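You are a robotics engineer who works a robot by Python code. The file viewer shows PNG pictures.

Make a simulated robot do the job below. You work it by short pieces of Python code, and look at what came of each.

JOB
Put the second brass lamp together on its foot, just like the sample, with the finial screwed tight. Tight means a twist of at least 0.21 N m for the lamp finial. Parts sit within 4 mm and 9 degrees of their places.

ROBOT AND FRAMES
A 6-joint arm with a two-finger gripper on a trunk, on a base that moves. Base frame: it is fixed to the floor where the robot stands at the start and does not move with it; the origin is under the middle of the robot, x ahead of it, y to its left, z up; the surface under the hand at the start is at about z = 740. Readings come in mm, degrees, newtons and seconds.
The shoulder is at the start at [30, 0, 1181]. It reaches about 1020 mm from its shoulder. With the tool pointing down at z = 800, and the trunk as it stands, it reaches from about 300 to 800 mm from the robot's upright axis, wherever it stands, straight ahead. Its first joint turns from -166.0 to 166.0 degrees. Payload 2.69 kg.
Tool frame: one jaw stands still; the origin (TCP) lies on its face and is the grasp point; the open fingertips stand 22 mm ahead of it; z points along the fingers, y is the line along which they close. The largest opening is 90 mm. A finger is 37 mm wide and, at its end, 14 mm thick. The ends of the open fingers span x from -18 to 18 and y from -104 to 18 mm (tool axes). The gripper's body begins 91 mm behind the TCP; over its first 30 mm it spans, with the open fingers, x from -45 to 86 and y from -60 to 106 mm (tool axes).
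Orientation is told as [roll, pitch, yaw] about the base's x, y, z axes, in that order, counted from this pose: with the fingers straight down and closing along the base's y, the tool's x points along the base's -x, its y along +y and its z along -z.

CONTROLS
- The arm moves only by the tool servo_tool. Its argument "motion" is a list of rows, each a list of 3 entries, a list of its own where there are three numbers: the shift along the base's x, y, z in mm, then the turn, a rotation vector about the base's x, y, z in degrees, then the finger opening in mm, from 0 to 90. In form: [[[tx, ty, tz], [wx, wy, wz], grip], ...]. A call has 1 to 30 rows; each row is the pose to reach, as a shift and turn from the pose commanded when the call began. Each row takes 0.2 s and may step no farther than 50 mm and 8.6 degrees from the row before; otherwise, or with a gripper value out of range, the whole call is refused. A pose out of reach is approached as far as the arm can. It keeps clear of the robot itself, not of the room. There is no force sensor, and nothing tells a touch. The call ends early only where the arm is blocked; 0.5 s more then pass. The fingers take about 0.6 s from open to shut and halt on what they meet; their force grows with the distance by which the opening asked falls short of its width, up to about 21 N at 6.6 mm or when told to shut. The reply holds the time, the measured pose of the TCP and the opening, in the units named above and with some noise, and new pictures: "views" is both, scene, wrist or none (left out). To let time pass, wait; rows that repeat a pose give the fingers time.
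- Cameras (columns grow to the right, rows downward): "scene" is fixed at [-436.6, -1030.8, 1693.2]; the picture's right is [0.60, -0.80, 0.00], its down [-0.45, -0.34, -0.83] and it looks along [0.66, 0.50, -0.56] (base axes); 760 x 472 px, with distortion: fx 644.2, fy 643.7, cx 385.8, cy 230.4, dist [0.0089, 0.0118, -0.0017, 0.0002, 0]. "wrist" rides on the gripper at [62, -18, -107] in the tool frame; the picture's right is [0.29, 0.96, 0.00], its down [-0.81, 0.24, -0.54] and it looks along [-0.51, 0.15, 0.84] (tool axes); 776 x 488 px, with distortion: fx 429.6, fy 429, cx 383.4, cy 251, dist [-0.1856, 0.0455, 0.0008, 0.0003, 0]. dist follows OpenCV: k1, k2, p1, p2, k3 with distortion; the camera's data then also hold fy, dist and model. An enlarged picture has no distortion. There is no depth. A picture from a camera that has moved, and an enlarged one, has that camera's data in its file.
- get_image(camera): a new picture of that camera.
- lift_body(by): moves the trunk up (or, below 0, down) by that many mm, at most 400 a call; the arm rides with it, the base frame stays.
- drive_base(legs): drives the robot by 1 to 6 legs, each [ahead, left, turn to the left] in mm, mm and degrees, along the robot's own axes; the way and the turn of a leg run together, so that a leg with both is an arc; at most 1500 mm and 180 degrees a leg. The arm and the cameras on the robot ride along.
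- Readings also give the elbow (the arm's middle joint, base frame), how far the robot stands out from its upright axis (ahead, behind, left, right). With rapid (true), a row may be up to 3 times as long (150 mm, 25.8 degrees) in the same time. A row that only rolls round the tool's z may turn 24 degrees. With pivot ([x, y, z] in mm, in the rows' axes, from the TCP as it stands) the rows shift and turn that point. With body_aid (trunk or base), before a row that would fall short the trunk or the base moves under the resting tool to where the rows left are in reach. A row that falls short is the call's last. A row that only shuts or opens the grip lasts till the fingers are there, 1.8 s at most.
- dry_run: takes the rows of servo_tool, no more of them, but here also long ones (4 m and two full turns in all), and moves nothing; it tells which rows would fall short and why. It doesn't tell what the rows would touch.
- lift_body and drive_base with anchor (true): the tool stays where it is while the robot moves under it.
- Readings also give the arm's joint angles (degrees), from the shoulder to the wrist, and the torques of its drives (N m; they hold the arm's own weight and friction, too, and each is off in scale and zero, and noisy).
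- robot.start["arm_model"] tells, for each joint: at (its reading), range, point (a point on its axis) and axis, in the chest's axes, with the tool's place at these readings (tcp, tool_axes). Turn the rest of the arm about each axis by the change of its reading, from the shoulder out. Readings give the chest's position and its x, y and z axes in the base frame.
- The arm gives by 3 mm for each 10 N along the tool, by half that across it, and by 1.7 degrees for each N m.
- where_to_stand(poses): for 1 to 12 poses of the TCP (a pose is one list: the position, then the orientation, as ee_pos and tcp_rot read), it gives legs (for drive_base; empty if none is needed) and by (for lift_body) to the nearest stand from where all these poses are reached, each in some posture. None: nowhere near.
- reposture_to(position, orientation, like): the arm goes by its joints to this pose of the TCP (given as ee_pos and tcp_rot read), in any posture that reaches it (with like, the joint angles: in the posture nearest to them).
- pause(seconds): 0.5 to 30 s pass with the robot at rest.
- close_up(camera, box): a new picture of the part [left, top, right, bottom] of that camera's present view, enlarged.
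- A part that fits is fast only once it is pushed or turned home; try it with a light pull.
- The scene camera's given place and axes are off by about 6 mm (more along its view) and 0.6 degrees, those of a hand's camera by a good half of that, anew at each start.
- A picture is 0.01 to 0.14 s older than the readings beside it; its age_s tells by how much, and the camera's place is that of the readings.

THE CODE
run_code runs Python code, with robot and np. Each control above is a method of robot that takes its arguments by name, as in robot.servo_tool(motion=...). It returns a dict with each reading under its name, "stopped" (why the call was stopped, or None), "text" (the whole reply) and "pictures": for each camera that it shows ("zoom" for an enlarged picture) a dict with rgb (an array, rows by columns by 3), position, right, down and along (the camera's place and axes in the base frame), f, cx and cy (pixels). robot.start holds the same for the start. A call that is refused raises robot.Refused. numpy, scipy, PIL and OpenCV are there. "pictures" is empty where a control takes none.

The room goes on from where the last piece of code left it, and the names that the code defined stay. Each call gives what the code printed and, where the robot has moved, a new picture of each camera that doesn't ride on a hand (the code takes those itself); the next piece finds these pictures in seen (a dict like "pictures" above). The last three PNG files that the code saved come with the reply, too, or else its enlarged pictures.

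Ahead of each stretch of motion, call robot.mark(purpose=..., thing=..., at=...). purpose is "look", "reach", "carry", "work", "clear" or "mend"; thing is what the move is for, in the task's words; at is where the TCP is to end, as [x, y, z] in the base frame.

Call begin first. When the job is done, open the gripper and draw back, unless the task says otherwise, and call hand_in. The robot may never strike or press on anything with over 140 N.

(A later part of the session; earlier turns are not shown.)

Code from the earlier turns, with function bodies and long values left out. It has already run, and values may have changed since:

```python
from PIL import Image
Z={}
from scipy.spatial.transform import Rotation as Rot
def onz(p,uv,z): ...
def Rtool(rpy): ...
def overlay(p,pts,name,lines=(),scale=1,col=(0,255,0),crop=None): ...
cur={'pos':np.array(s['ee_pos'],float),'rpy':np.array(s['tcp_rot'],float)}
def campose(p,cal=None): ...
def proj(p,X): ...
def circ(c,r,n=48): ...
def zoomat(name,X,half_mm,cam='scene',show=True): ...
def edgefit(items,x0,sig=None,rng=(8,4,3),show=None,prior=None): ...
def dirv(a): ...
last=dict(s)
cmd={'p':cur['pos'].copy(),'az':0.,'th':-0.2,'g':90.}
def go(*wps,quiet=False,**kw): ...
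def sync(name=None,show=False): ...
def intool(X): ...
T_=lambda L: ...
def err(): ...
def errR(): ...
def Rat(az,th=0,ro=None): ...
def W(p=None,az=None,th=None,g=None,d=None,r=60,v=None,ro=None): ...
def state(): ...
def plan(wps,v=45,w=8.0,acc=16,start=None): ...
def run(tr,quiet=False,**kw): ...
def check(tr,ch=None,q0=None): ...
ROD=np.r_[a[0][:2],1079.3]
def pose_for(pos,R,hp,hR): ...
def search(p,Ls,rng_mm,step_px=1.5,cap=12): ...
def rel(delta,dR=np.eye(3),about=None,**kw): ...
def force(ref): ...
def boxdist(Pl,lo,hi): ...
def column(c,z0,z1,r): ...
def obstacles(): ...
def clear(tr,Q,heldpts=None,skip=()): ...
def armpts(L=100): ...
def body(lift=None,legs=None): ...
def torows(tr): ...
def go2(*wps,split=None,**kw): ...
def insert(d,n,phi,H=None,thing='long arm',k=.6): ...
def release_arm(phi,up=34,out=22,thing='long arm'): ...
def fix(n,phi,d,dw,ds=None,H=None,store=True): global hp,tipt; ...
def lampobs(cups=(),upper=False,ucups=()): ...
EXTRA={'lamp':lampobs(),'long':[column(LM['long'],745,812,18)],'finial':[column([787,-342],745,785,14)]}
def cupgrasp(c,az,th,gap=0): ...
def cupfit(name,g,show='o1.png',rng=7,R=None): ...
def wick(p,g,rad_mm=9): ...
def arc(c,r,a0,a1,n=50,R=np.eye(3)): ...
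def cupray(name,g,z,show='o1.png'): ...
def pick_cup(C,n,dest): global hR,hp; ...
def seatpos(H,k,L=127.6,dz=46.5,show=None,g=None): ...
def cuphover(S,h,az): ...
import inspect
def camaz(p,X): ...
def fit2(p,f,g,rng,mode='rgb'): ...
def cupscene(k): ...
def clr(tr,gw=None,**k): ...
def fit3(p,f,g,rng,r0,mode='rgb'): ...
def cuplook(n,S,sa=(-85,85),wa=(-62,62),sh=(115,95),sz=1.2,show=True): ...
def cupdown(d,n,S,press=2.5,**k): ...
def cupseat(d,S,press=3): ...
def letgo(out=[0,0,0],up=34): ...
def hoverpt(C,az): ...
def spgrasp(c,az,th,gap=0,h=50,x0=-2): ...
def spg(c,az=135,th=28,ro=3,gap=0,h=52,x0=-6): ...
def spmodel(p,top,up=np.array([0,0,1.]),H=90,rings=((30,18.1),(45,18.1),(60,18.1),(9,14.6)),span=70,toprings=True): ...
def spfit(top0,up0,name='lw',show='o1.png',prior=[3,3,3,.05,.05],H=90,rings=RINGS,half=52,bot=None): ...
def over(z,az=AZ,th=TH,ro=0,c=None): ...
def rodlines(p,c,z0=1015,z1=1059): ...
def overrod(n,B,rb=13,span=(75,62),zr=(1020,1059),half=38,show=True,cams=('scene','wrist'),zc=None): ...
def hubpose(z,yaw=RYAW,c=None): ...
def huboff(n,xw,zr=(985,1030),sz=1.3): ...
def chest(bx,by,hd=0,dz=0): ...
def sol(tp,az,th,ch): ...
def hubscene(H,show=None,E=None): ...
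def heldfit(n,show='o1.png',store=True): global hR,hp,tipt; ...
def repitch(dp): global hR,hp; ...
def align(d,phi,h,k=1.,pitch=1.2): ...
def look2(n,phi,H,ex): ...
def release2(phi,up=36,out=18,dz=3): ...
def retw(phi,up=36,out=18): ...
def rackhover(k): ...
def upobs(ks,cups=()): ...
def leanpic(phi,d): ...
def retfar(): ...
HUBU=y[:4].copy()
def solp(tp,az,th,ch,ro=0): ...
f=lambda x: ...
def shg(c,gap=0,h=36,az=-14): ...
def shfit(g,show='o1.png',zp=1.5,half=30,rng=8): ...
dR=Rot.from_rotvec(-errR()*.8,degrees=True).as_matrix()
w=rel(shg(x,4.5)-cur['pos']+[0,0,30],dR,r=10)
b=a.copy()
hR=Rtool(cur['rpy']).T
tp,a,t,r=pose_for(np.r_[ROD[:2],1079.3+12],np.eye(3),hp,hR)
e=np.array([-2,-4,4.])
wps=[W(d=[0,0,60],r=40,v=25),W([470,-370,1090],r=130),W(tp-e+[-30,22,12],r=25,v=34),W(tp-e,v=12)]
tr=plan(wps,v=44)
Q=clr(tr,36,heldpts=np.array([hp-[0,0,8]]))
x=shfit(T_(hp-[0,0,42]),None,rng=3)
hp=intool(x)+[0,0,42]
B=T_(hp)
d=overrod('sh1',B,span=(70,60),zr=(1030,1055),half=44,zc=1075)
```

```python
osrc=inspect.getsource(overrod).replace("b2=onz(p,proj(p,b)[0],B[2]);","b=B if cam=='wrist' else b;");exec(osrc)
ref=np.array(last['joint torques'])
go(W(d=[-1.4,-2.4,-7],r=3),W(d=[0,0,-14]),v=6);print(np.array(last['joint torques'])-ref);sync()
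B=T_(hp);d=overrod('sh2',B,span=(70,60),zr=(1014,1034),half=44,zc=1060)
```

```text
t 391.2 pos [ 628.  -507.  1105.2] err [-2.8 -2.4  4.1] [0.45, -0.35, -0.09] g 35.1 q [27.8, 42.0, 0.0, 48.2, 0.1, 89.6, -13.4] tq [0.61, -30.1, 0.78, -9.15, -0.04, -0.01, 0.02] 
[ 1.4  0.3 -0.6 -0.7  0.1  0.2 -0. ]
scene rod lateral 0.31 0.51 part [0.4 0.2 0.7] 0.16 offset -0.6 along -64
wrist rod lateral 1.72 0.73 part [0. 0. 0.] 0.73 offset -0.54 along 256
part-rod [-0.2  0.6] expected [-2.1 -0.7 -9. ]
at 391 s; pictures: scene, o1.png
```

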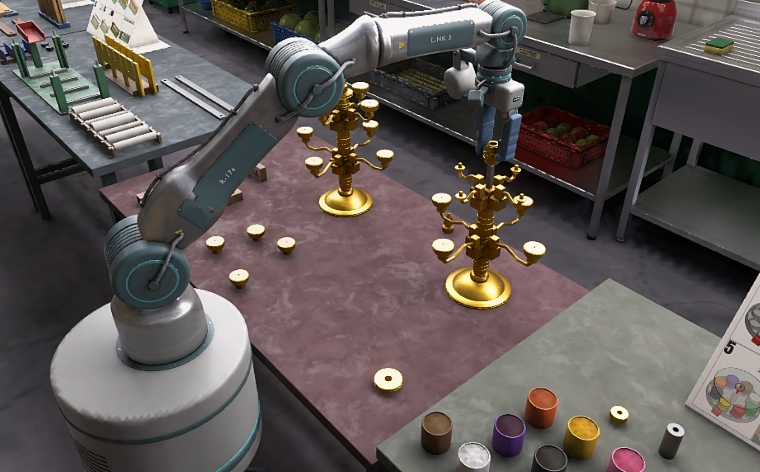

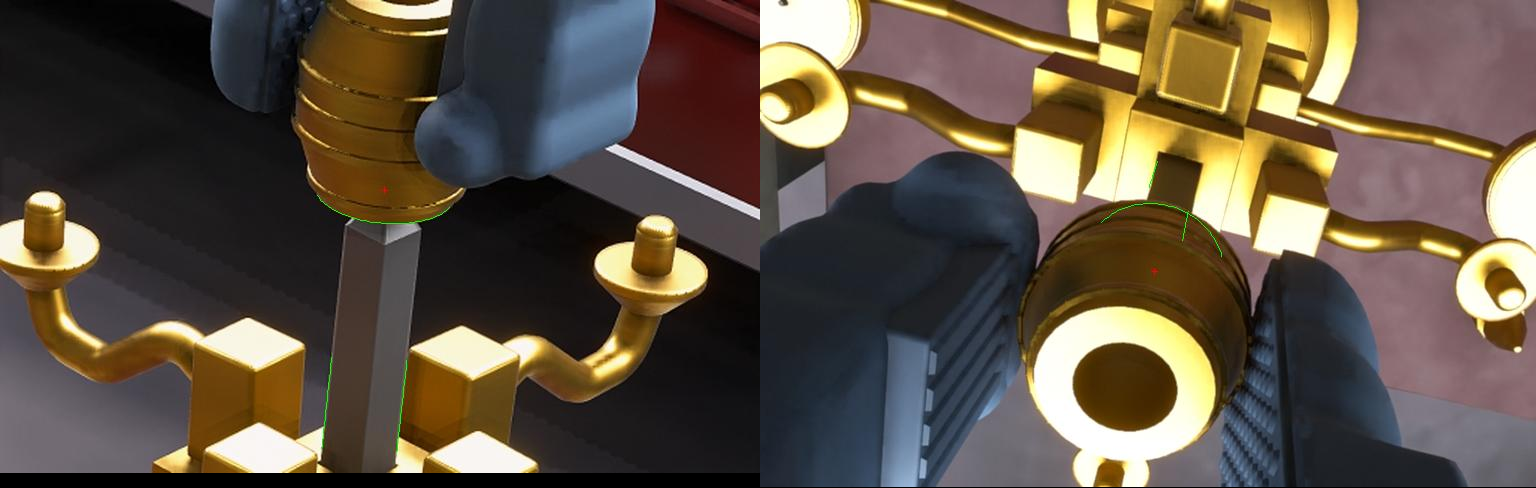

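```python
ref=np.array(last['joint torques'])
go(W(d=[0,-.4,-4],r=2),W(d=[0,0,-48]),v=8);print(np.array(last['joint torques'])-ref,force(ref[1]));assert force(ref[1])<5
go(W(d=[0,0,-7]),v=4);print(np.array(last['joint torques'])-ref,force(ref[1]));sync();print(T_(hp))
zoomat('ss',[*ROD[:2],1035],34)
```

```text
t 393.0 pos [ 627.5 -507.7 1051.7] err [-3.2 -2.7  2.6] [0.33, -0.3, -0.1] g 35.1 q [27.8, 41.8, 0.0, 56.7, 0.1, 81.4, -13.4] tq [-0.26, -30.61, 0.87, -9.04, -0.22, -0.23, 0.14] 
[-0.9 -0.5  0.1  0.1 -0.2 -0.2  0.1] -0.7590152822804717
t 393.7 pos [ 628.2 -507.2 1046.7] err [-2.5 -2.2  4.5] [0.53, -0.47, -0.13] g 35.1 q [27.9, 42.0, 0.0, 57.1, 0.2, 80.8, -13.5] tq [1.41, -27.55, 1.18, -8.93, -0.77, -0.36, 0.07] 
[ 0.8  2.6  0.4  0.2 -0.7 -0.3  0.1] 3.7902726290702726
[ 622.2 -525.3 1011.7]
at 394 s; pictures: scene, ss.png
```

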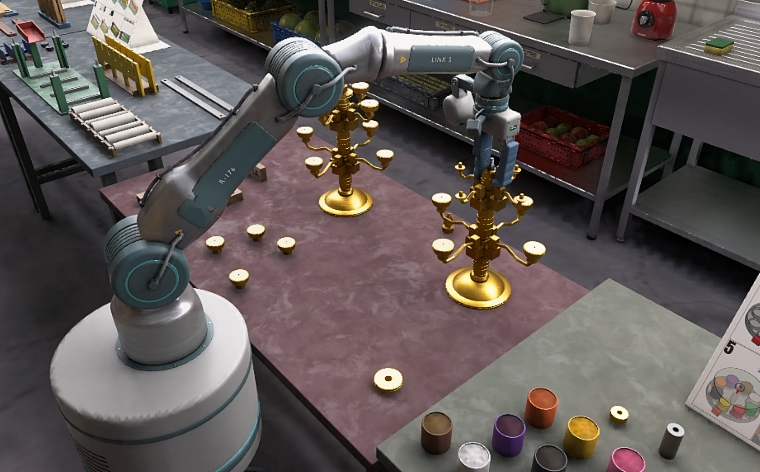

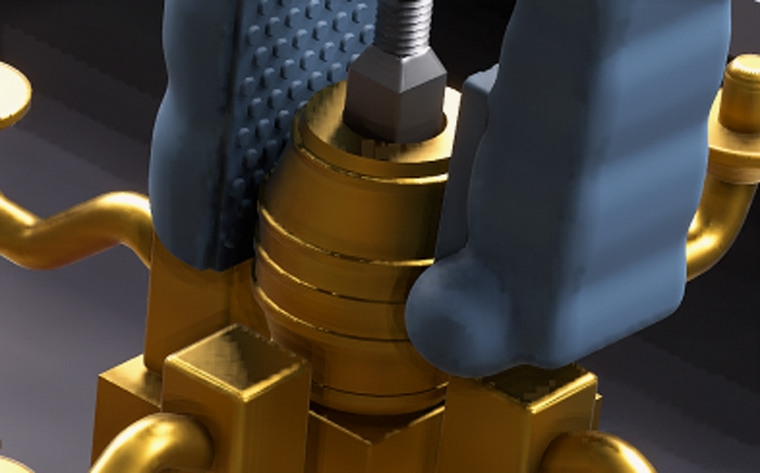

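```python
p=zoomat('disc_s2',[271.5,-525,748],38,show=False)
def dmodel(p,x,up=np.array([0,0,1.])):
    R=Rot.align_vectors([up],[[0,0,1]])[0].as_matrix();return [arc(x[:3],7.55,0,360,40,R),arc(x[:3],26.4,0,360,80,R)]
f=lambda x:dmodel(p,np.r_[x[:2],754.]);e,sc=search(p,f([271.5,-525]),6);g=onz(p,proj(p,np.array([271.5,-525,754.])+e)[0],754.)
xs,r=edgefit([(p,f,'rgb')],g[:2],rng=(5,3));print(xs,r);DS=np.r_[xs,754.]
a=camaz(p,DS);overlay(p,[DS],'o1.png',f(xs)+[arc(DS-[0,0,h],27,a-80,a+80) for h in (1,7)]+[arc(DS-[0,0,14],7.55,a+130,a+230)])
def dg(c,gap=0,az=-14,ro=5,zz=22.8): return np.array([c[0],c[1],c[2]-14+zz])+(27+1.2-.8+gap)*dirv(az+90)
hv=dg(DS,6)+[0,0,52]
Ry=Rat(cmd['az'],cmd['th'])[:,1]
ret=[W(d=2.5*Ry+[0,0,4],r=2,v=5),W(d=[0,0,34],r=14,v=20),W([520,-480,1085],r=50),W([360,-490,990],ro=3,g=70,r=100),W(hv+[10,3,60],ro=5,r=40),W(hv+[2,3,-3],v=20)]
st=state();st[2]+=2;st[5]=48;tr=plan(ret,v=46,start=st);Q=clr(tr,48);clear(tr[4:],Q[4:]);print(np.c_[tr[:,:3],Q[:,3:]].round())
```

```text
[ 267.7 -528. ] 2.7268643183039076
rows 16 err 0.0 min [ 26.9  13.9   0.   53.3  -0.5  27.1 -45.4] max [ 52.2  42.7   0.  129.6   8.1  84.4 -12.6] step [ 3.2  7.   0.  11.9  1.1  5.9  4. ]
clearances under 40 mm: {('rod', 'fingers'): (-6, 0), ('spacer', 'fingers'): (33, 0), ('hubU', 'fingers'): (-2, 0), ('up', 'fingers'): (-1, 0)}
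clearances under 40 mm: {('up', 'fingers'): (20, 0)}
[[ 631. -503. 1049.   56.   -0.   82.  -13.]
 [ 631. -503. 1066.   53.   -0.   84.  -13.]
 [ 617. -500. 1082.   56.   -0.   84.  -13.]
 [ 578. -492. 1083.   68.   -0.   79.  -14.]
 [ 534. -484. 1081.   79.   -0.   75.  -15.]
 [ 492. -482. 1067.   89.    0.   70.  -18.]
 [ 454. -484. 1046.   97.    1.   66.  -21.]
 [ 416. -486. 1022.  104.    2.   61.  -24.]
 [ 380. -489.  996.  111.    3.   56.  -28.]
 [ 348. -490.  965.  117.    3.   51.  -32.]
 [ 321. -491.  930.  122.    4.   46.  -36.]
 [ 299. -492.  893.  126.    6.   40.  -40.]
 [ 286. -493.  863.  128.    6.   35.  -42.]
 [ 281. -493.  841.  129.    7.   32.  -44.]
 [ 279. -493.  822.  129.    8.   29.  -45.]
 [ 278. -493.  812.  130.    8.   27.  -45.]]
at 394 s; pictures: o1.png
```

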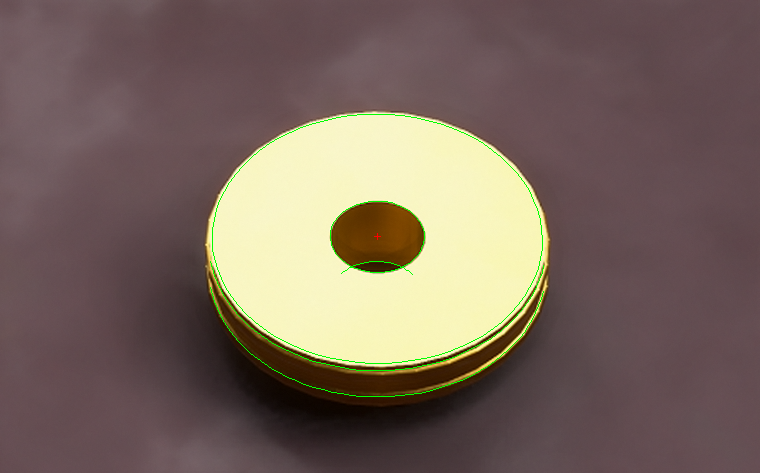

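```python
robot.mark(purpose='clear',thing='short spacer',at=[580,-492,1083])
a=state();a[2]+=1.5;a[5]=48;run([a,a,a],True)
robot.mark(purpose='reach',thing='disc',at=list(dg(DS)))
tr=plan(ret,v=46);run(tr);sync('w1',True)
def dfit(g,up=np.array([0,0,1.]),show='o1.png',rng=8,zp=1.5):
    p=zoomat('dw',g,36,'wrist',show=False);f=lambda x:[circ(np.array(x[:3]),7.55),circ(np.array(x[:3]),27.)]
    e,sc=search(p,f(g),rng);x,r=edgefit([(p,f,'rgb')],onz(p,proj(p,g+e)[0],g[2]),rng=(6,4,2),prior=[3,3,zp]);print(x,round(r,2),'tool',intool(x))
    if show: overlay(p,[x],show,f(x))
    return x
x=dfit(DS+[0,0,.5]);zoomat('ss',[*ROD[:2],1035],40)
```

```text
t 398.5 pos [ 274.9 -495.5  816.4] err [-2.8 -2.9  4.6] [0.1, -0.35, 0.01] g 69.2 q [53.1, 26.1, 0.0, 129.4, 8.6, 27.9, -46.6] tq [-0.49, -17.47, 1.41, -5.18, -0.08, 0.03, 0.08] 
[ 265.1 -528.3  753.1] 0.26 tool [  1.4 -39.7  59.9]
at 399 s; pictures: scene, w1.png, o1.png, ss.png
```

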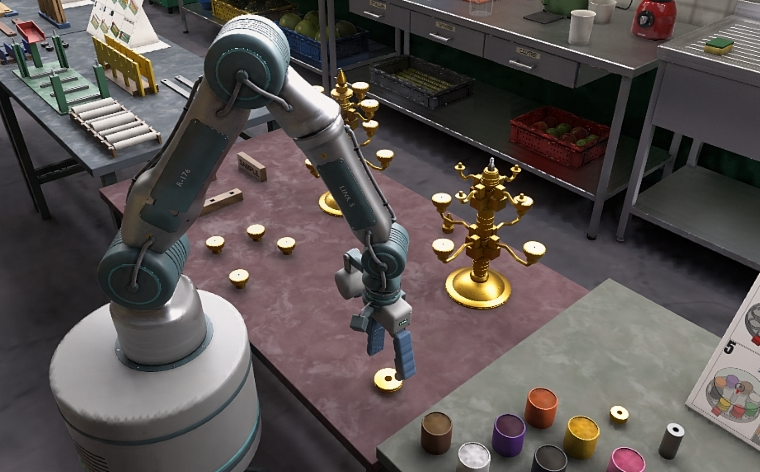

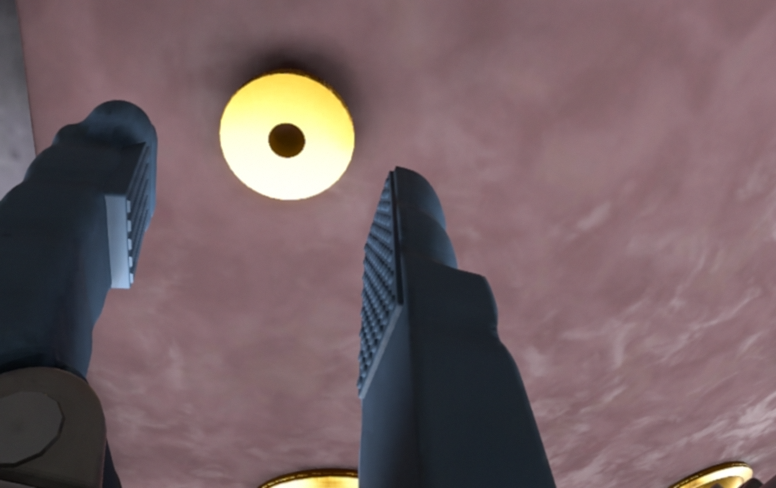

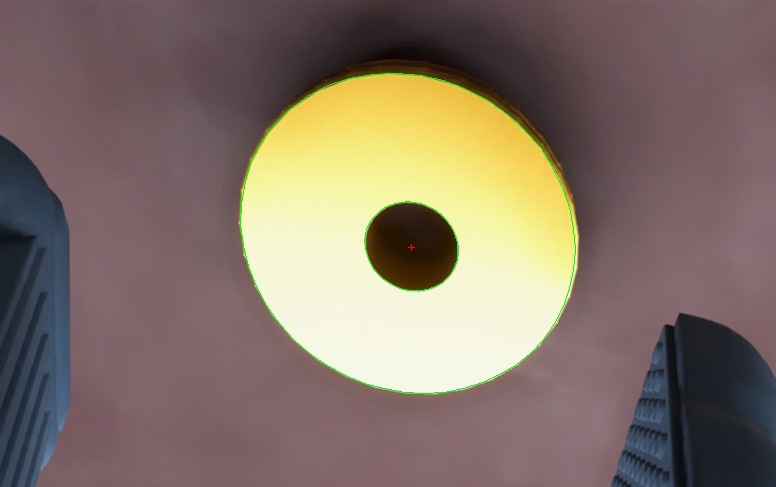

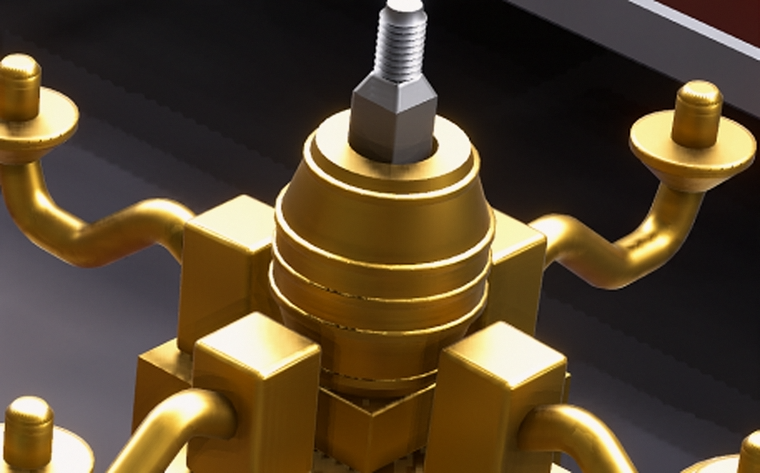

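```python
go(W(d=dg(x,5)-cur['pos']+[0,0,24],r=8),W(d=[0,0,-18],v=10),v=20);sync()
x=dfit(x,show=None,rng=5);d=dg(x,1.2)-cur['pos'];print(d);assert np.linalg.norm(d)<11
ref=last['joint torques'][1];go(W(d=d),v=4);print(force(ref));sync();x=dfit(x,rng=4);print(dg(x,0)-cur['pos'])
zoomat('ds',x,45)
```

```text
t 399.8 pos [ 273.1 -497.5  767.1] err [-2.8 -3.7  3.7] [0.11, -0.32, -0.01] g 69.2 q [53.6, 33.1, 0.0, 129.4, 11.2, 21.1, -50.0] tq [-0.25, -19.31, 0.57, -3.99, 0.06, -0.11, 0.0] 
[ 266.3 -528.2  753.3] 0.25 tool [ -1.  -32.5  10.9]
[ 0.2 -2.9 -5. ]
t 400.6 pos [ 274.6 -501.5  762.2] err [-1.4 -4.7  3.9] [0.13, -0.23, -0.06] g 69.2 q [53.8, 34.0, 0.0, 128.8, 11.4, 20.8, -50.3] tq [-0.13, -19.22, 0.82, -3.44, 0.11, -0.04, 0.03] 
0.23429292771617988
[ 266.8 -528.9  753.1] 0.25 tool [  0.8 -29.2   6.4]
[-1.2 -0.8 -0.3]
at 401 s; pictures: scene, o1.png, ds.png
```

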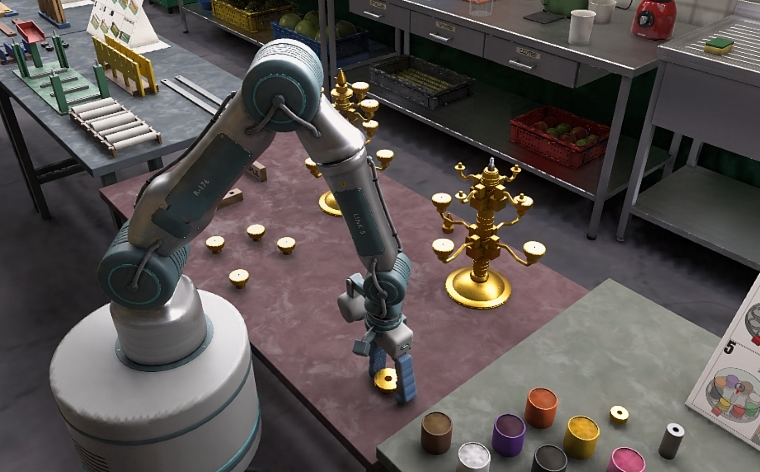

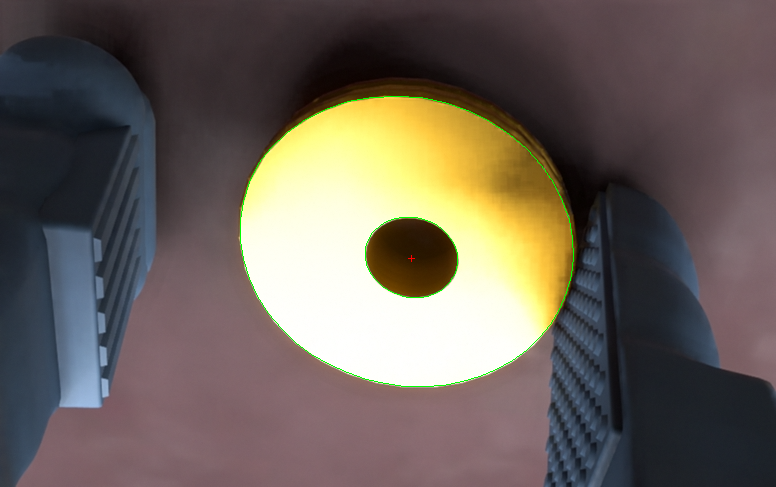

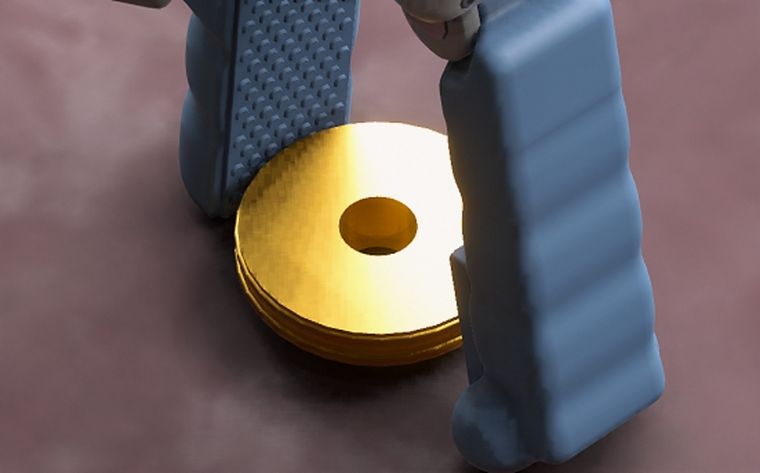

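```python
a=state();a[5]=58;b=a.copy();b[5]=0;run([a,b,b,b]);print(force(ref))
robot.mark(purpose='carry',thing='disc',at=[631,-498,1077])
go(W(d=[0,0,34]),v=10);sync()
def dpose(top0,up0,n='d',show='o1.png',cams=('wrist','scene')):
    U=lambda x:(up0+[x[0]/57.3,x[1]/57.3,0])/np.linalg.norm(up0+[x[0]/57.3,x[1]/57.3,0]);items=[];x0=[0,0];ims=[]
    pw=zoomat(n+'w',top0,36,'wrist',show=False);ps=zoomat(n+'s',top0,36,show=False);o,_=campose(ps);v=(top0-o)/np.linalg.norm(top0-o);u1=np.cross(v,[0,0,1.]);u1/=np.linalg.norm(u1);u2=np.cross(v,u1);a=camaz(ps,top0)
    def m(c,u,sp=(0,360)): R=Rot.align_vectors([u],[[0,0,1]])[0].as_matrix();return [arc(c,7.55,0,360,40,R),arc(c,27.,*sp,80,R)]
    fw=lambda x:m(top0+x[2:5],U(x));fs=lambda x:m(top0+x[5]*u1+x[6]*u2,U(x),(a+170,a+375))
    z=np.zeros(7);e,_=search(pw,fw(z),4);z[2:5]=e;e,_=search(ps,fs(z),6);z[5:]=[e@u1,e@u2]
    x,r=edgefit([(pw,fw,'rgb'),(ps,fs,'rgb')],z,rng=(8,5,3,2),prior=[6,6,3,3,3,5,5]);top=top0+x[2:5];u=U(x);ts=top0+x[5]*u1+x[6]*u2
    print('top',top,'scene',ts,'lean',np.degrees(u[:2]),round(r,2),'tool',intool(top),np.round(Rtool(cur['rpy']).T@u,3).tolist())
    if show:
        im=Image.new('RGB',(1536,488))
        for p,f,ox in ((ps,fs,0),(pw,fw,760)): overlay(p,[],'_t.jpg',f(x));im.paste(Image.open('_t.jpg'),(ox,0))
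        im.save(show)
    return top,u,ts
top,u,ts=dpose(T_([.8,-28.2,6.8]),np.array([0,0,1.]))
```

```text
t 402.0 pos [ 274.2 -501.4  763.5] err [-1.7 -4.7  5.2] [0.01, -0.3, -0.17] g 53.2 q [53.7, 33.9, 0.0, 128.9, 11.0, 20.6, -49.8] tq [0.49, -19.16, 1.0, -4.36, 0.03, 0.0, 0.0] 
0.3906900422618991
t 403.3 pos [ 274.1 -499.2  796.3] err [-1.9 -2.5  4. ] [0.11, -0.35, -0.05] g 53.2 q [53.7, 29.0, 0.0, 129.3, 9.5, 25.3, -48.0] tq [0.32, -19.47, 0.85, -4.8, 0.08, -0.04, 0.08] 
top [ 266.6 -525.4  787.2] scene [ 267.5 -524.8  788.1] lean [-0.1  0. ] 0.26 tool [  0.8 -28.    6.6] [0.003, 0.091, -0.996]
at 403 s; pictures: scene, o1.png
```

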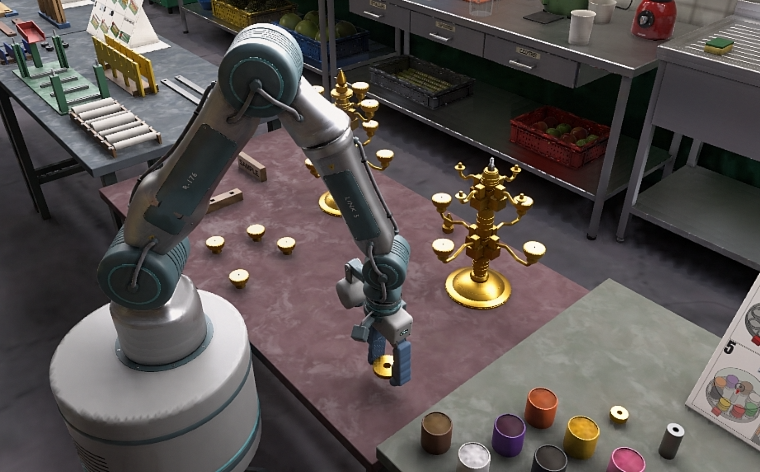

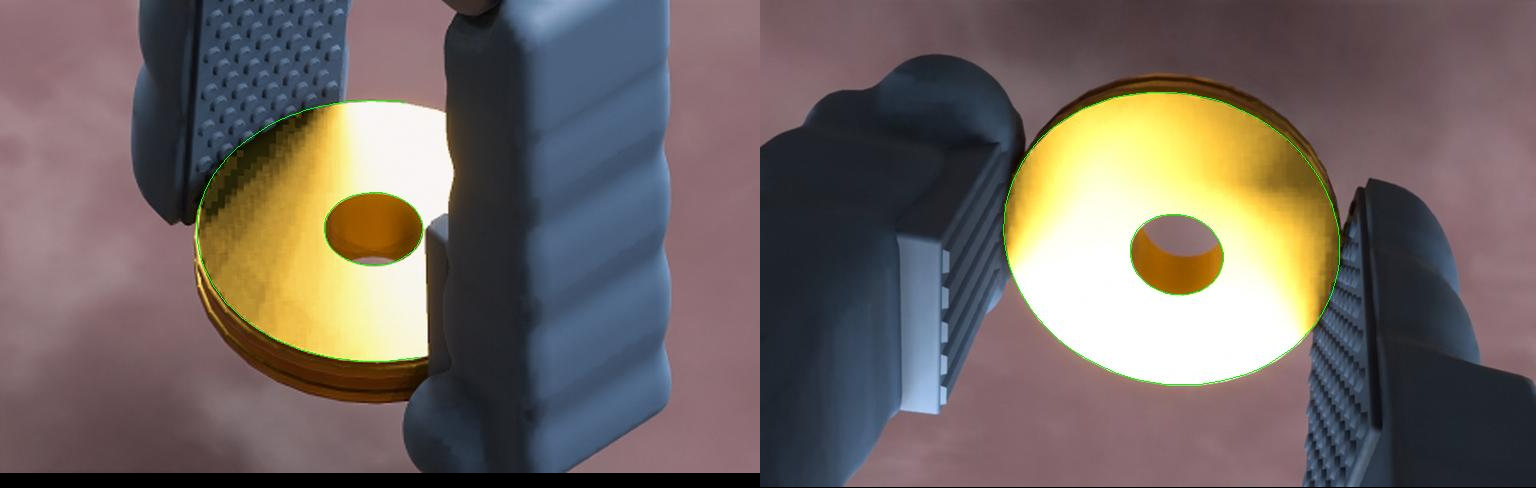

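```python
hp=intool(top-14*u);ut=Rtool(cur['rpy']).T@u
tp=np.r_[ROD[:2],1079.3+11]+[.6,1.4,-3.5]-Rat(cmd['az'],cmd['th'],cmd['ro'])@hp;print(tp)
wps=[W([300,-495,900],r=60),W([430,-490,1075],r=110),W(tp+[-44,4,12],r=25,v=34),W(tp,v=12)]
tr=plan(wps,v=40,acc=10);Q=clr(tr,54,heldpts=np.array([hp+[a_,b_,-6] for a_,b_ in ((18,0),(-18,0),(0,18),(0,-18))]))
run(tr);sync('w1',True);top,u,ts=dpose(T_(hp+14*ut),Rtool(cur['rpy'])@ut,show='o2.png')
p=zoomat('dw2',[*ROD[:2],1040],50,'wrist')
```

```text
[ 632.2 -496.9 1109.8]
rows 19 err 0.0 min [ 28.3  14.4   0.   44.    4.5  25.7 -46. ] max [ 52.6  44.2   0.  129.    8.2  93.3 -13.9] step [2.2 4.4 0.  8.3 0.8 5.8 2.7]
clearances under 40 mm: {('up', 'fingers'): (40, 12), ('rod', 'fingers'): (-1, 18), ('rod', 'held'): (4, 16)}
t 407.7 pos [ 632.2 -499.6 1113.6] err [-0.  -2.7  3.8] [0.11, -0.28, -0.19] g 53.2 q [28.7, 43.1, 0.0, 44.9, 5.1, 93.1, -14.2] tq [-0.32, -30.23, 0.65, -8.95, 0.24, -0.13, 0.15] 
top [ 624.7 -525.8 1104.5] scene [ 624.3 -523.9 1105.5] lean [-0.1  0.1] 0.27 tool [  0.7 -28.    6.7] [0.004, 0.092, -0.996]
at 408 s; pictures: scene, w1.png, o2.png, dw2.png
```

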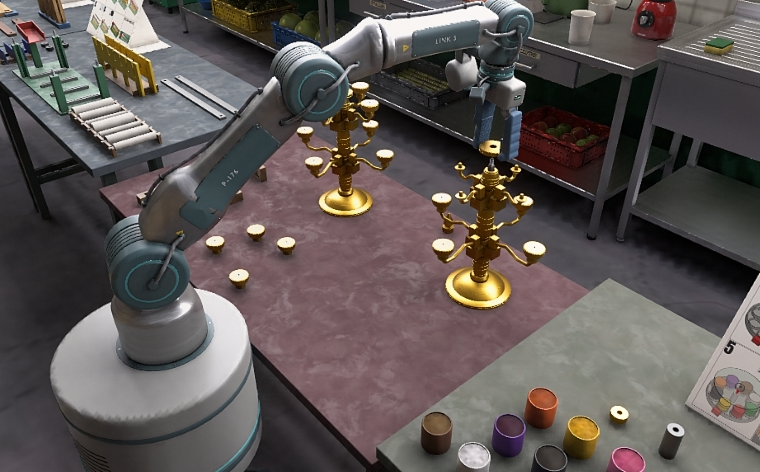

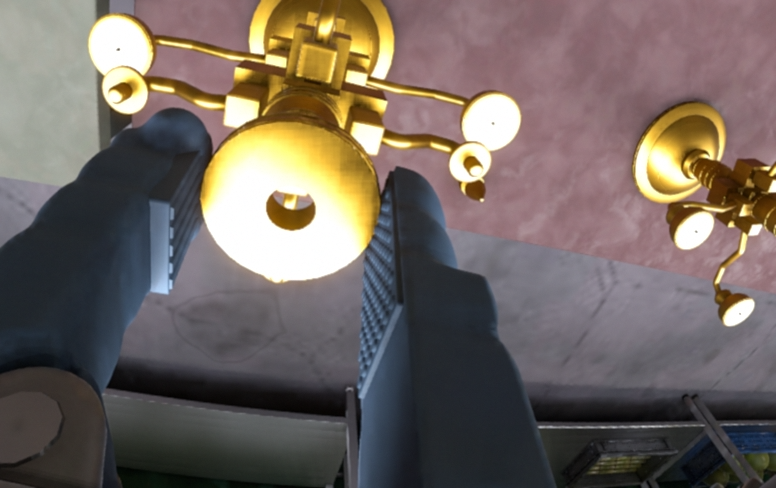

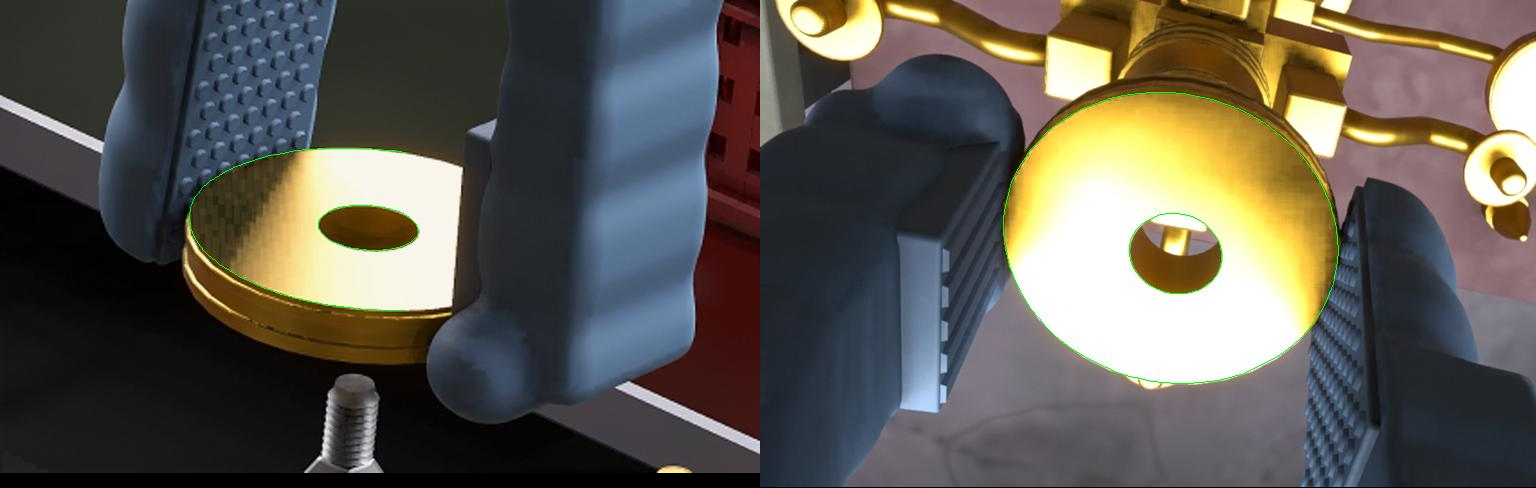

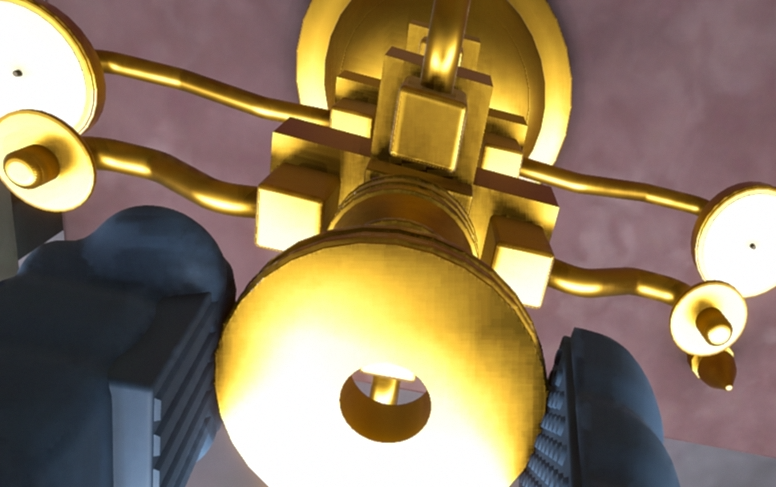

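```python
p=Z['dw2'];A1,A2,A3=[onz(p,np.array(uv,float),1024.8) for uv in ((290,219),(521,274),(428,128))];print(A1,A2,A3,np.linalg.norm(A1-A2),(A1+A2)/2,A3-(A1+A2)/2)
ax=(A1+A2)/2;print('disc-axis',top-ax)
```

```text
[ 616.5 -554.7 1024.8] [ 629.8 -498.1 1024.8] [ 595.2 -520.3 1024.8] 58.161136533431495 [ 623.1 -526.4 1024.8] [-27.9   6.1   0. ]
disc-axis [ 1.6  0.6 79.7]
at 408 s; pictures: none, as the robot has not moved
```

```python
ref=np.array(last['joint torques'])
go(W(d=[-1.1,-.5,-7],r=3),W(d=[0,0,-17]),v=6);print(np.array(last['joint torques'])-ref);sync()
top,u,ts=dpose(T_(hp+14*ut),Rtool(cur['rpy'])@ut,show='o2.png')
```

```text
t 409.4 pos [ 630.1 -500.6 1089. ] err [-1.  -3.3  3.2] [0.18, -0.23, -0.12] g 53.2 q [28.9, 42.6, 0.0, 49.7, 5.0, 88.8, -14.7] tq [-0.23, -30.02, 0.72, -9.74, 0.1, 0.02, 0.09] 
[ 0.1  0.2  0.1 -0.8 -0.1  0.1 -0.1]
top [ 622.7 -526.9 1079.7] scene [ 622.8 -526.  1081. ] lean [-0.   0.2] 0.26 tool [  0.7 -28.    6.7] [0.004, 0.094, -0.996]
at 409 s; pictures: scene, o2.png
```

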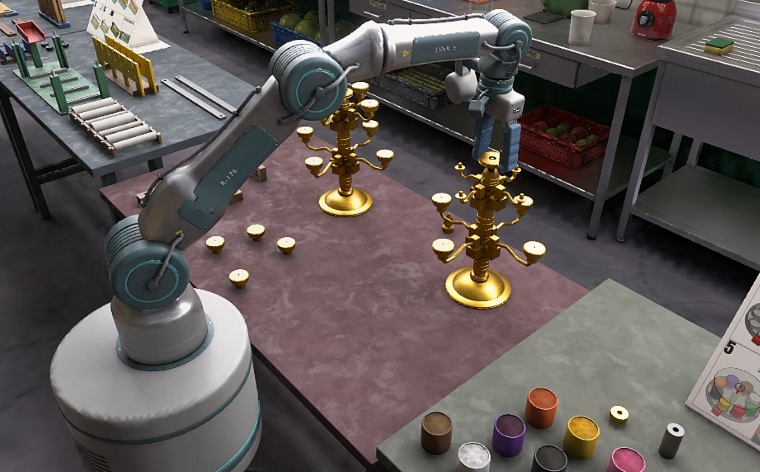

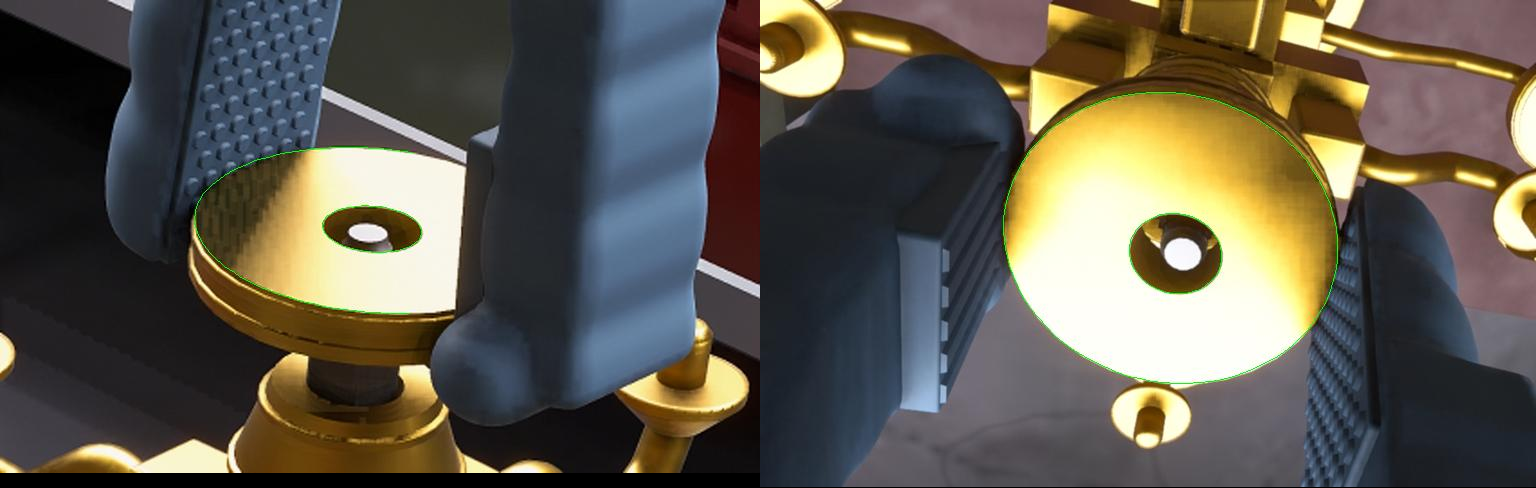

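```python
go(W(d=[.5,.8,-2],r=1),W(d=[0,0,-11.5]),v=4);print(np.array(last['joint torques'])-ref,force(ref[1]));sync()
top,u,ts=dpose(T_(hp+14*ut),Rtool(cur['rpy'])@ut,show='o2.png')
```

```text
t 410.7 pos [ 630.4 -499.2 1076.2] err [-1.3 -2.7  3.9] [0.11, -0.32, -0.09] g 53.2 q [28.8, 42.4, 0.0, 52.1, 5.0, 86.7, -14.9] tq [0.49, -30.42, 0.89, -8.89, 0.09, -0.05, 0.03] 
[ 0.8 -0.2  0.2  0.1 -0.1  0.1 -0.1] -0.28301612274950855
top [ 622.9 -525.5 1067. ] scene [ 623.1 -524.9 1067.9] lean [-0.4  0.2] 0.27 tool [  0.7 -28.    6.7] [0.009, 0.093, -0.996]
at 411 s; pictures: scene, o2.png
```

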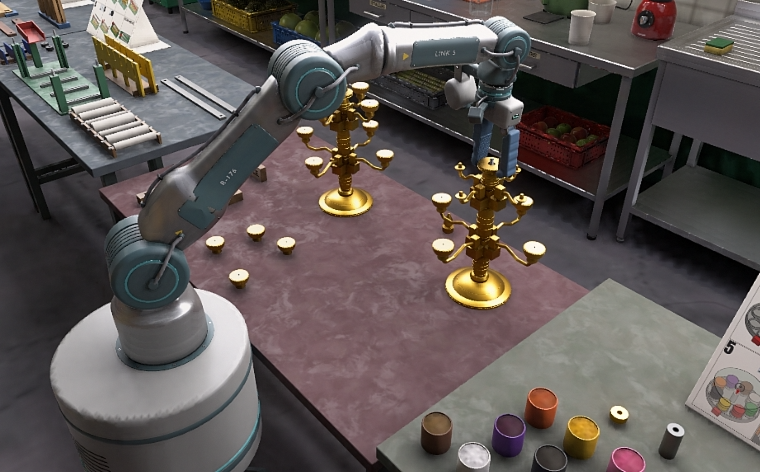

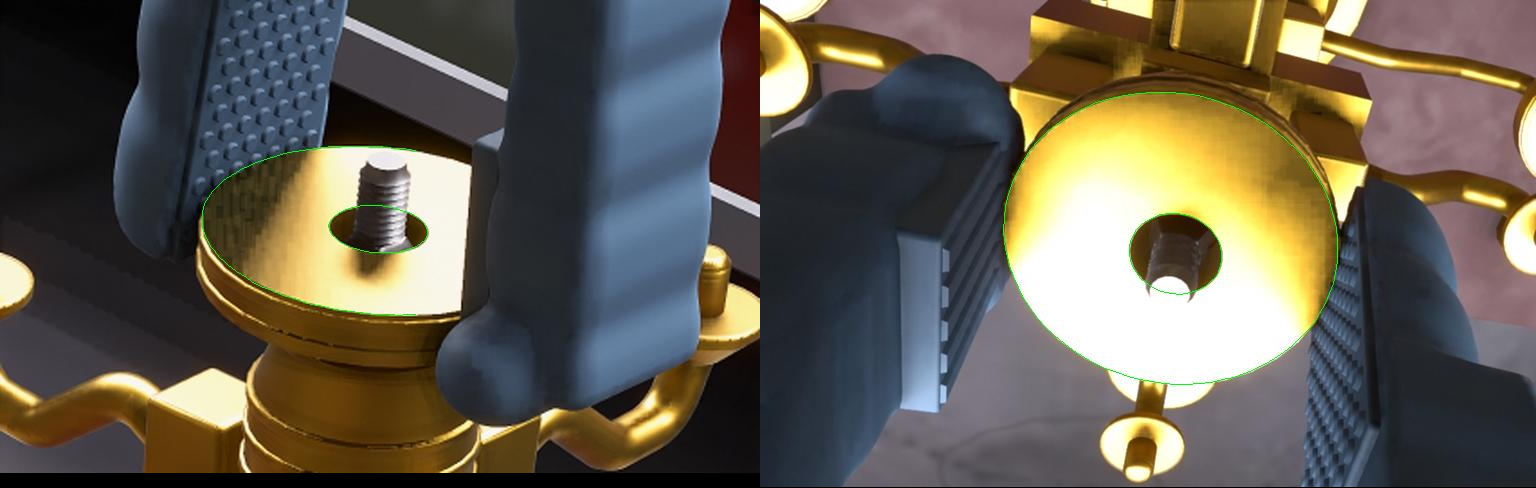

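```python
EXTRA['disc']=[(np.array([np.r_[ROD[:2],1061]+20*dirv(a_) for a_ in range(0,360,30)]),8)];EXTRA['short']=[column(ROD,1015,1050,18)];del EXTRA['cup3']
CS={k:cupscene(k) for k in (2,1,3,0)}
C=np.r_[CS[2][:2],771.8];AZ=100;EC=np.array([2,3,-3.])
Ry=Rat(cmd['az'],cmd['th'],cmd['ro'])[:,1]
ret=[W(d=3*Ry+[0,0,4],r=2,v=5),W(d=[0,0,40],r=16,v=20),W([520,-380,1110],az=20,th=6,ro=0,g=58,r=70),W([450,-190,980],az=75,th=15,r=80),W(hoverpt(C,AZ)+EC+[0,0,50],az=AZ,th=18,r=30),W(hoverpt(C,AZ)+EC,v=22)]
st=state();st[5]=68;tr=plan(ret,v=46,w=8.4,start=st);Q=clr(tr,58);clear(tr[4:],Q[4:]);print(np.c_[tr[:,:4],Q[:,3:]].round())
```

```text
cup 2 [466.7 -72.6 770.8] now [466.  -73.5 770.8]
cup 1 [461.8  28.1 770.8] now [461.8  28.1 770.8]
cup 3 [306.6 -74.6 770.5] now [306.  -76.2 770.5]
cup 0 [365.3  72.7 770.8] now [365.   70.6 770.8]
rows 20 err 0.0 min [  -3.3    8.1    0.    46.3    3.5   33.3 -126.1] max [ 28.1  43.3   0.  124.2  33.7  92.5 -14. ] step [ 3.5  7.1  0.  12.1  2.9  6.3  7.8]
clearances under 40 mm: {('rod', 'fingers'): (-6, 0), ('hubU', 'fingers'): (22, 0), ('up', 'fingers'): (19, 0), ('disc', 'fingers'): (-8, 0), ('short', 'fingers'): (-18, 0)}
clearances under 40 mm: {('rod', 'fingers'): (12, 0), ('disc', 'fingers'): (17, 0), ('short', 'fingers'): (22, 0)}
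[[ 632. -494. 1077.  -14.   51.    5.   87.  -14.]
 [ 632. -494. 1093.  -14.   48.    5.   90.  -14.]
 [ 629. -490. 1114.  -13.   46.    5.   93.  -15.]
 [ 608. -469. 1115.   -7.   58.    4.   86.  -20.]
 [ 581. -442. 1114.    1.   70.    4.   80.  -27.]
 [ 555. -416. 1112.    9.   81.    4.   75.  -34.]
 [ 533. -389. 1106.   17.   89.    4.   70.  -41.]
 [ 515. -362. 1095.   25.   96.    5.   66.  -49.]
 [ 503. -334. 1079.   33.  102.    7.   62.  -56.]
 [ 493. -306. 1060.   41.  107.    9.   59.  -64.]
 [ 483. -278. 1040.   49.  112.   12.   56.  -71.]
 [ 472. -251. 1021.   57.  115.   14.   53.  -79.]
 [ 463. -223. 1002.   66.  119.   17.   51.  -87.]
 [ 455. -194.  978.   74.  121.   19.   48.  -95.]
 [ 451. -164.  950.   82.  123.   22.   45. -102.]
 [ 449. -134.  918.   90.  124.   25.   42. -110.]
 [ 449. -106.  885.   97.  124.   28.   40. -117.]
 [ 449.  -95.  855.  100.  124.   30.   37. -122.]
 [ 449.  -94.  834.  100.  124.   33.   35. -125.]
 [ 449.  -94.  824.  100.  124.   34.   33. -126.]]
at 411 s; pictures: 1086_zoom.png, 1087_zoom.png, 1088_zoom.png
```

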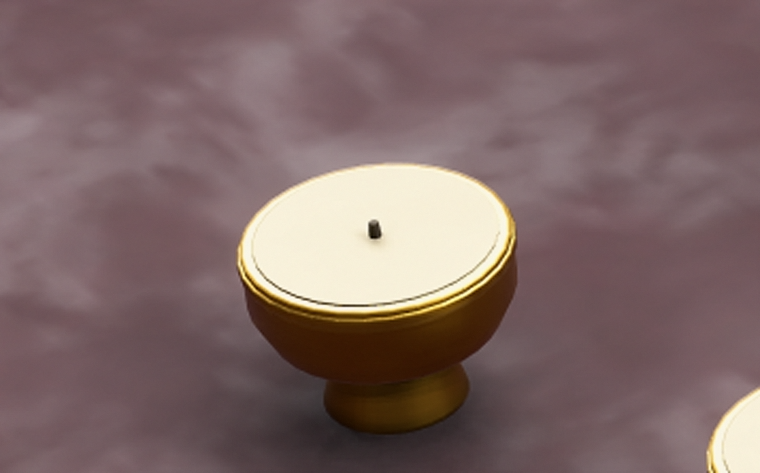

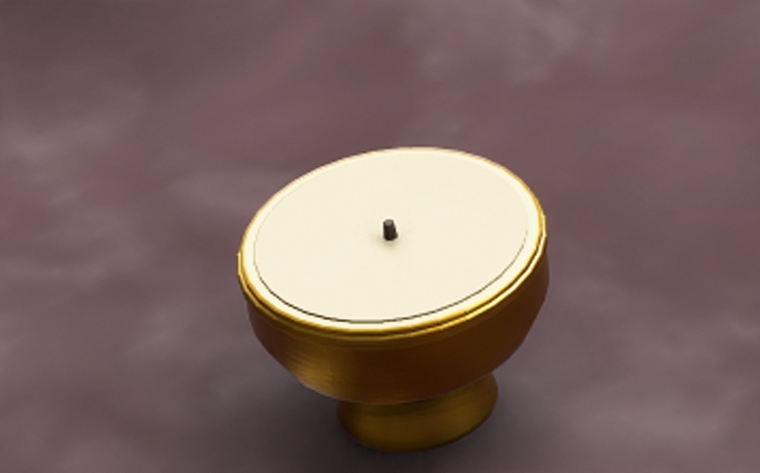

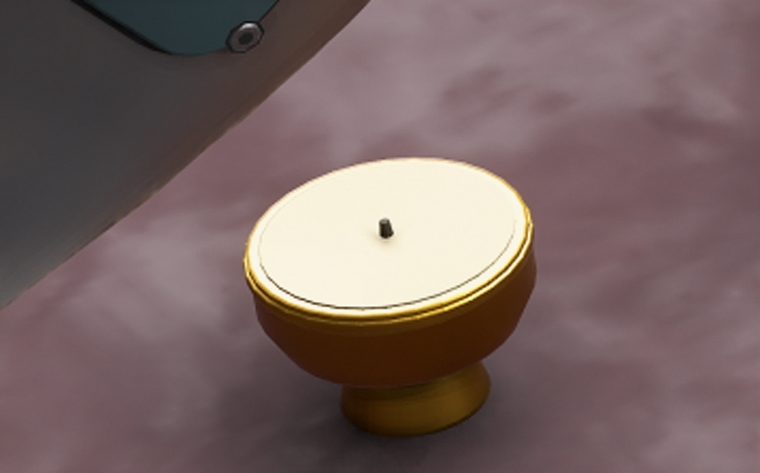

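```python
robot.mark(purpose='clear',thing='disc',at=[630,-492,1124])
a=state();a[2]-=.8;b=a.copy();b[5]=68;run([a,b,b,b],True)
ret[1]=W(d=[0,0,48],r=16,v=20);ret[2]['p']=[520,-380,1118]
robot.mark(purpose='reach',thing='cup',at=list(cupgrasp(C,AZ,18)))
tr=plan(ret,v=46,w=8.4);run(tr);sync('w1',True);C=cupray('wu2a',C,771.)
US=[seatpos(HUBU,k,L=83,dz=47.5,show='o2.png' if k==0 else None) for k in range(4)]
zoomat('top',[*ROD[:2],1030],75)
```

```text
t 417.0 pos [447.9 -96.2 827.6] err [-0.9 -1.9  4.1] [0.4, 0.29, 0.25] g 58.1 q [-2.5, 28.5, 0.0, 124.4, 33.7, 34.4, -126.9] tq [0.27, -18.76, 0.6, -5.33, 0.19, 0.34, 0.01] 
cup [467.5 -69.2 771. ] tool [ -4.  -24.3  60.9]
seat 0 [ 703.8 -544.6 1024.8] turn -13.8 over lobe 25.0 0.9 11.4
seat 1 [ 641.9 -443.7 1024.5] turn -12.98 over lobe 24.7 1.09 11.2
seat 2 [ 542.6 -504.8 1023.9] turn -13.97 over lobe 24.1 0.79 11.6
seat 3 [ 605.2 -606.2 1023.4] turn -12.42 over lobe 23.6 0.71 11.3
at 417 s; pictures: scene, o1.png, o2.png, top.png
```

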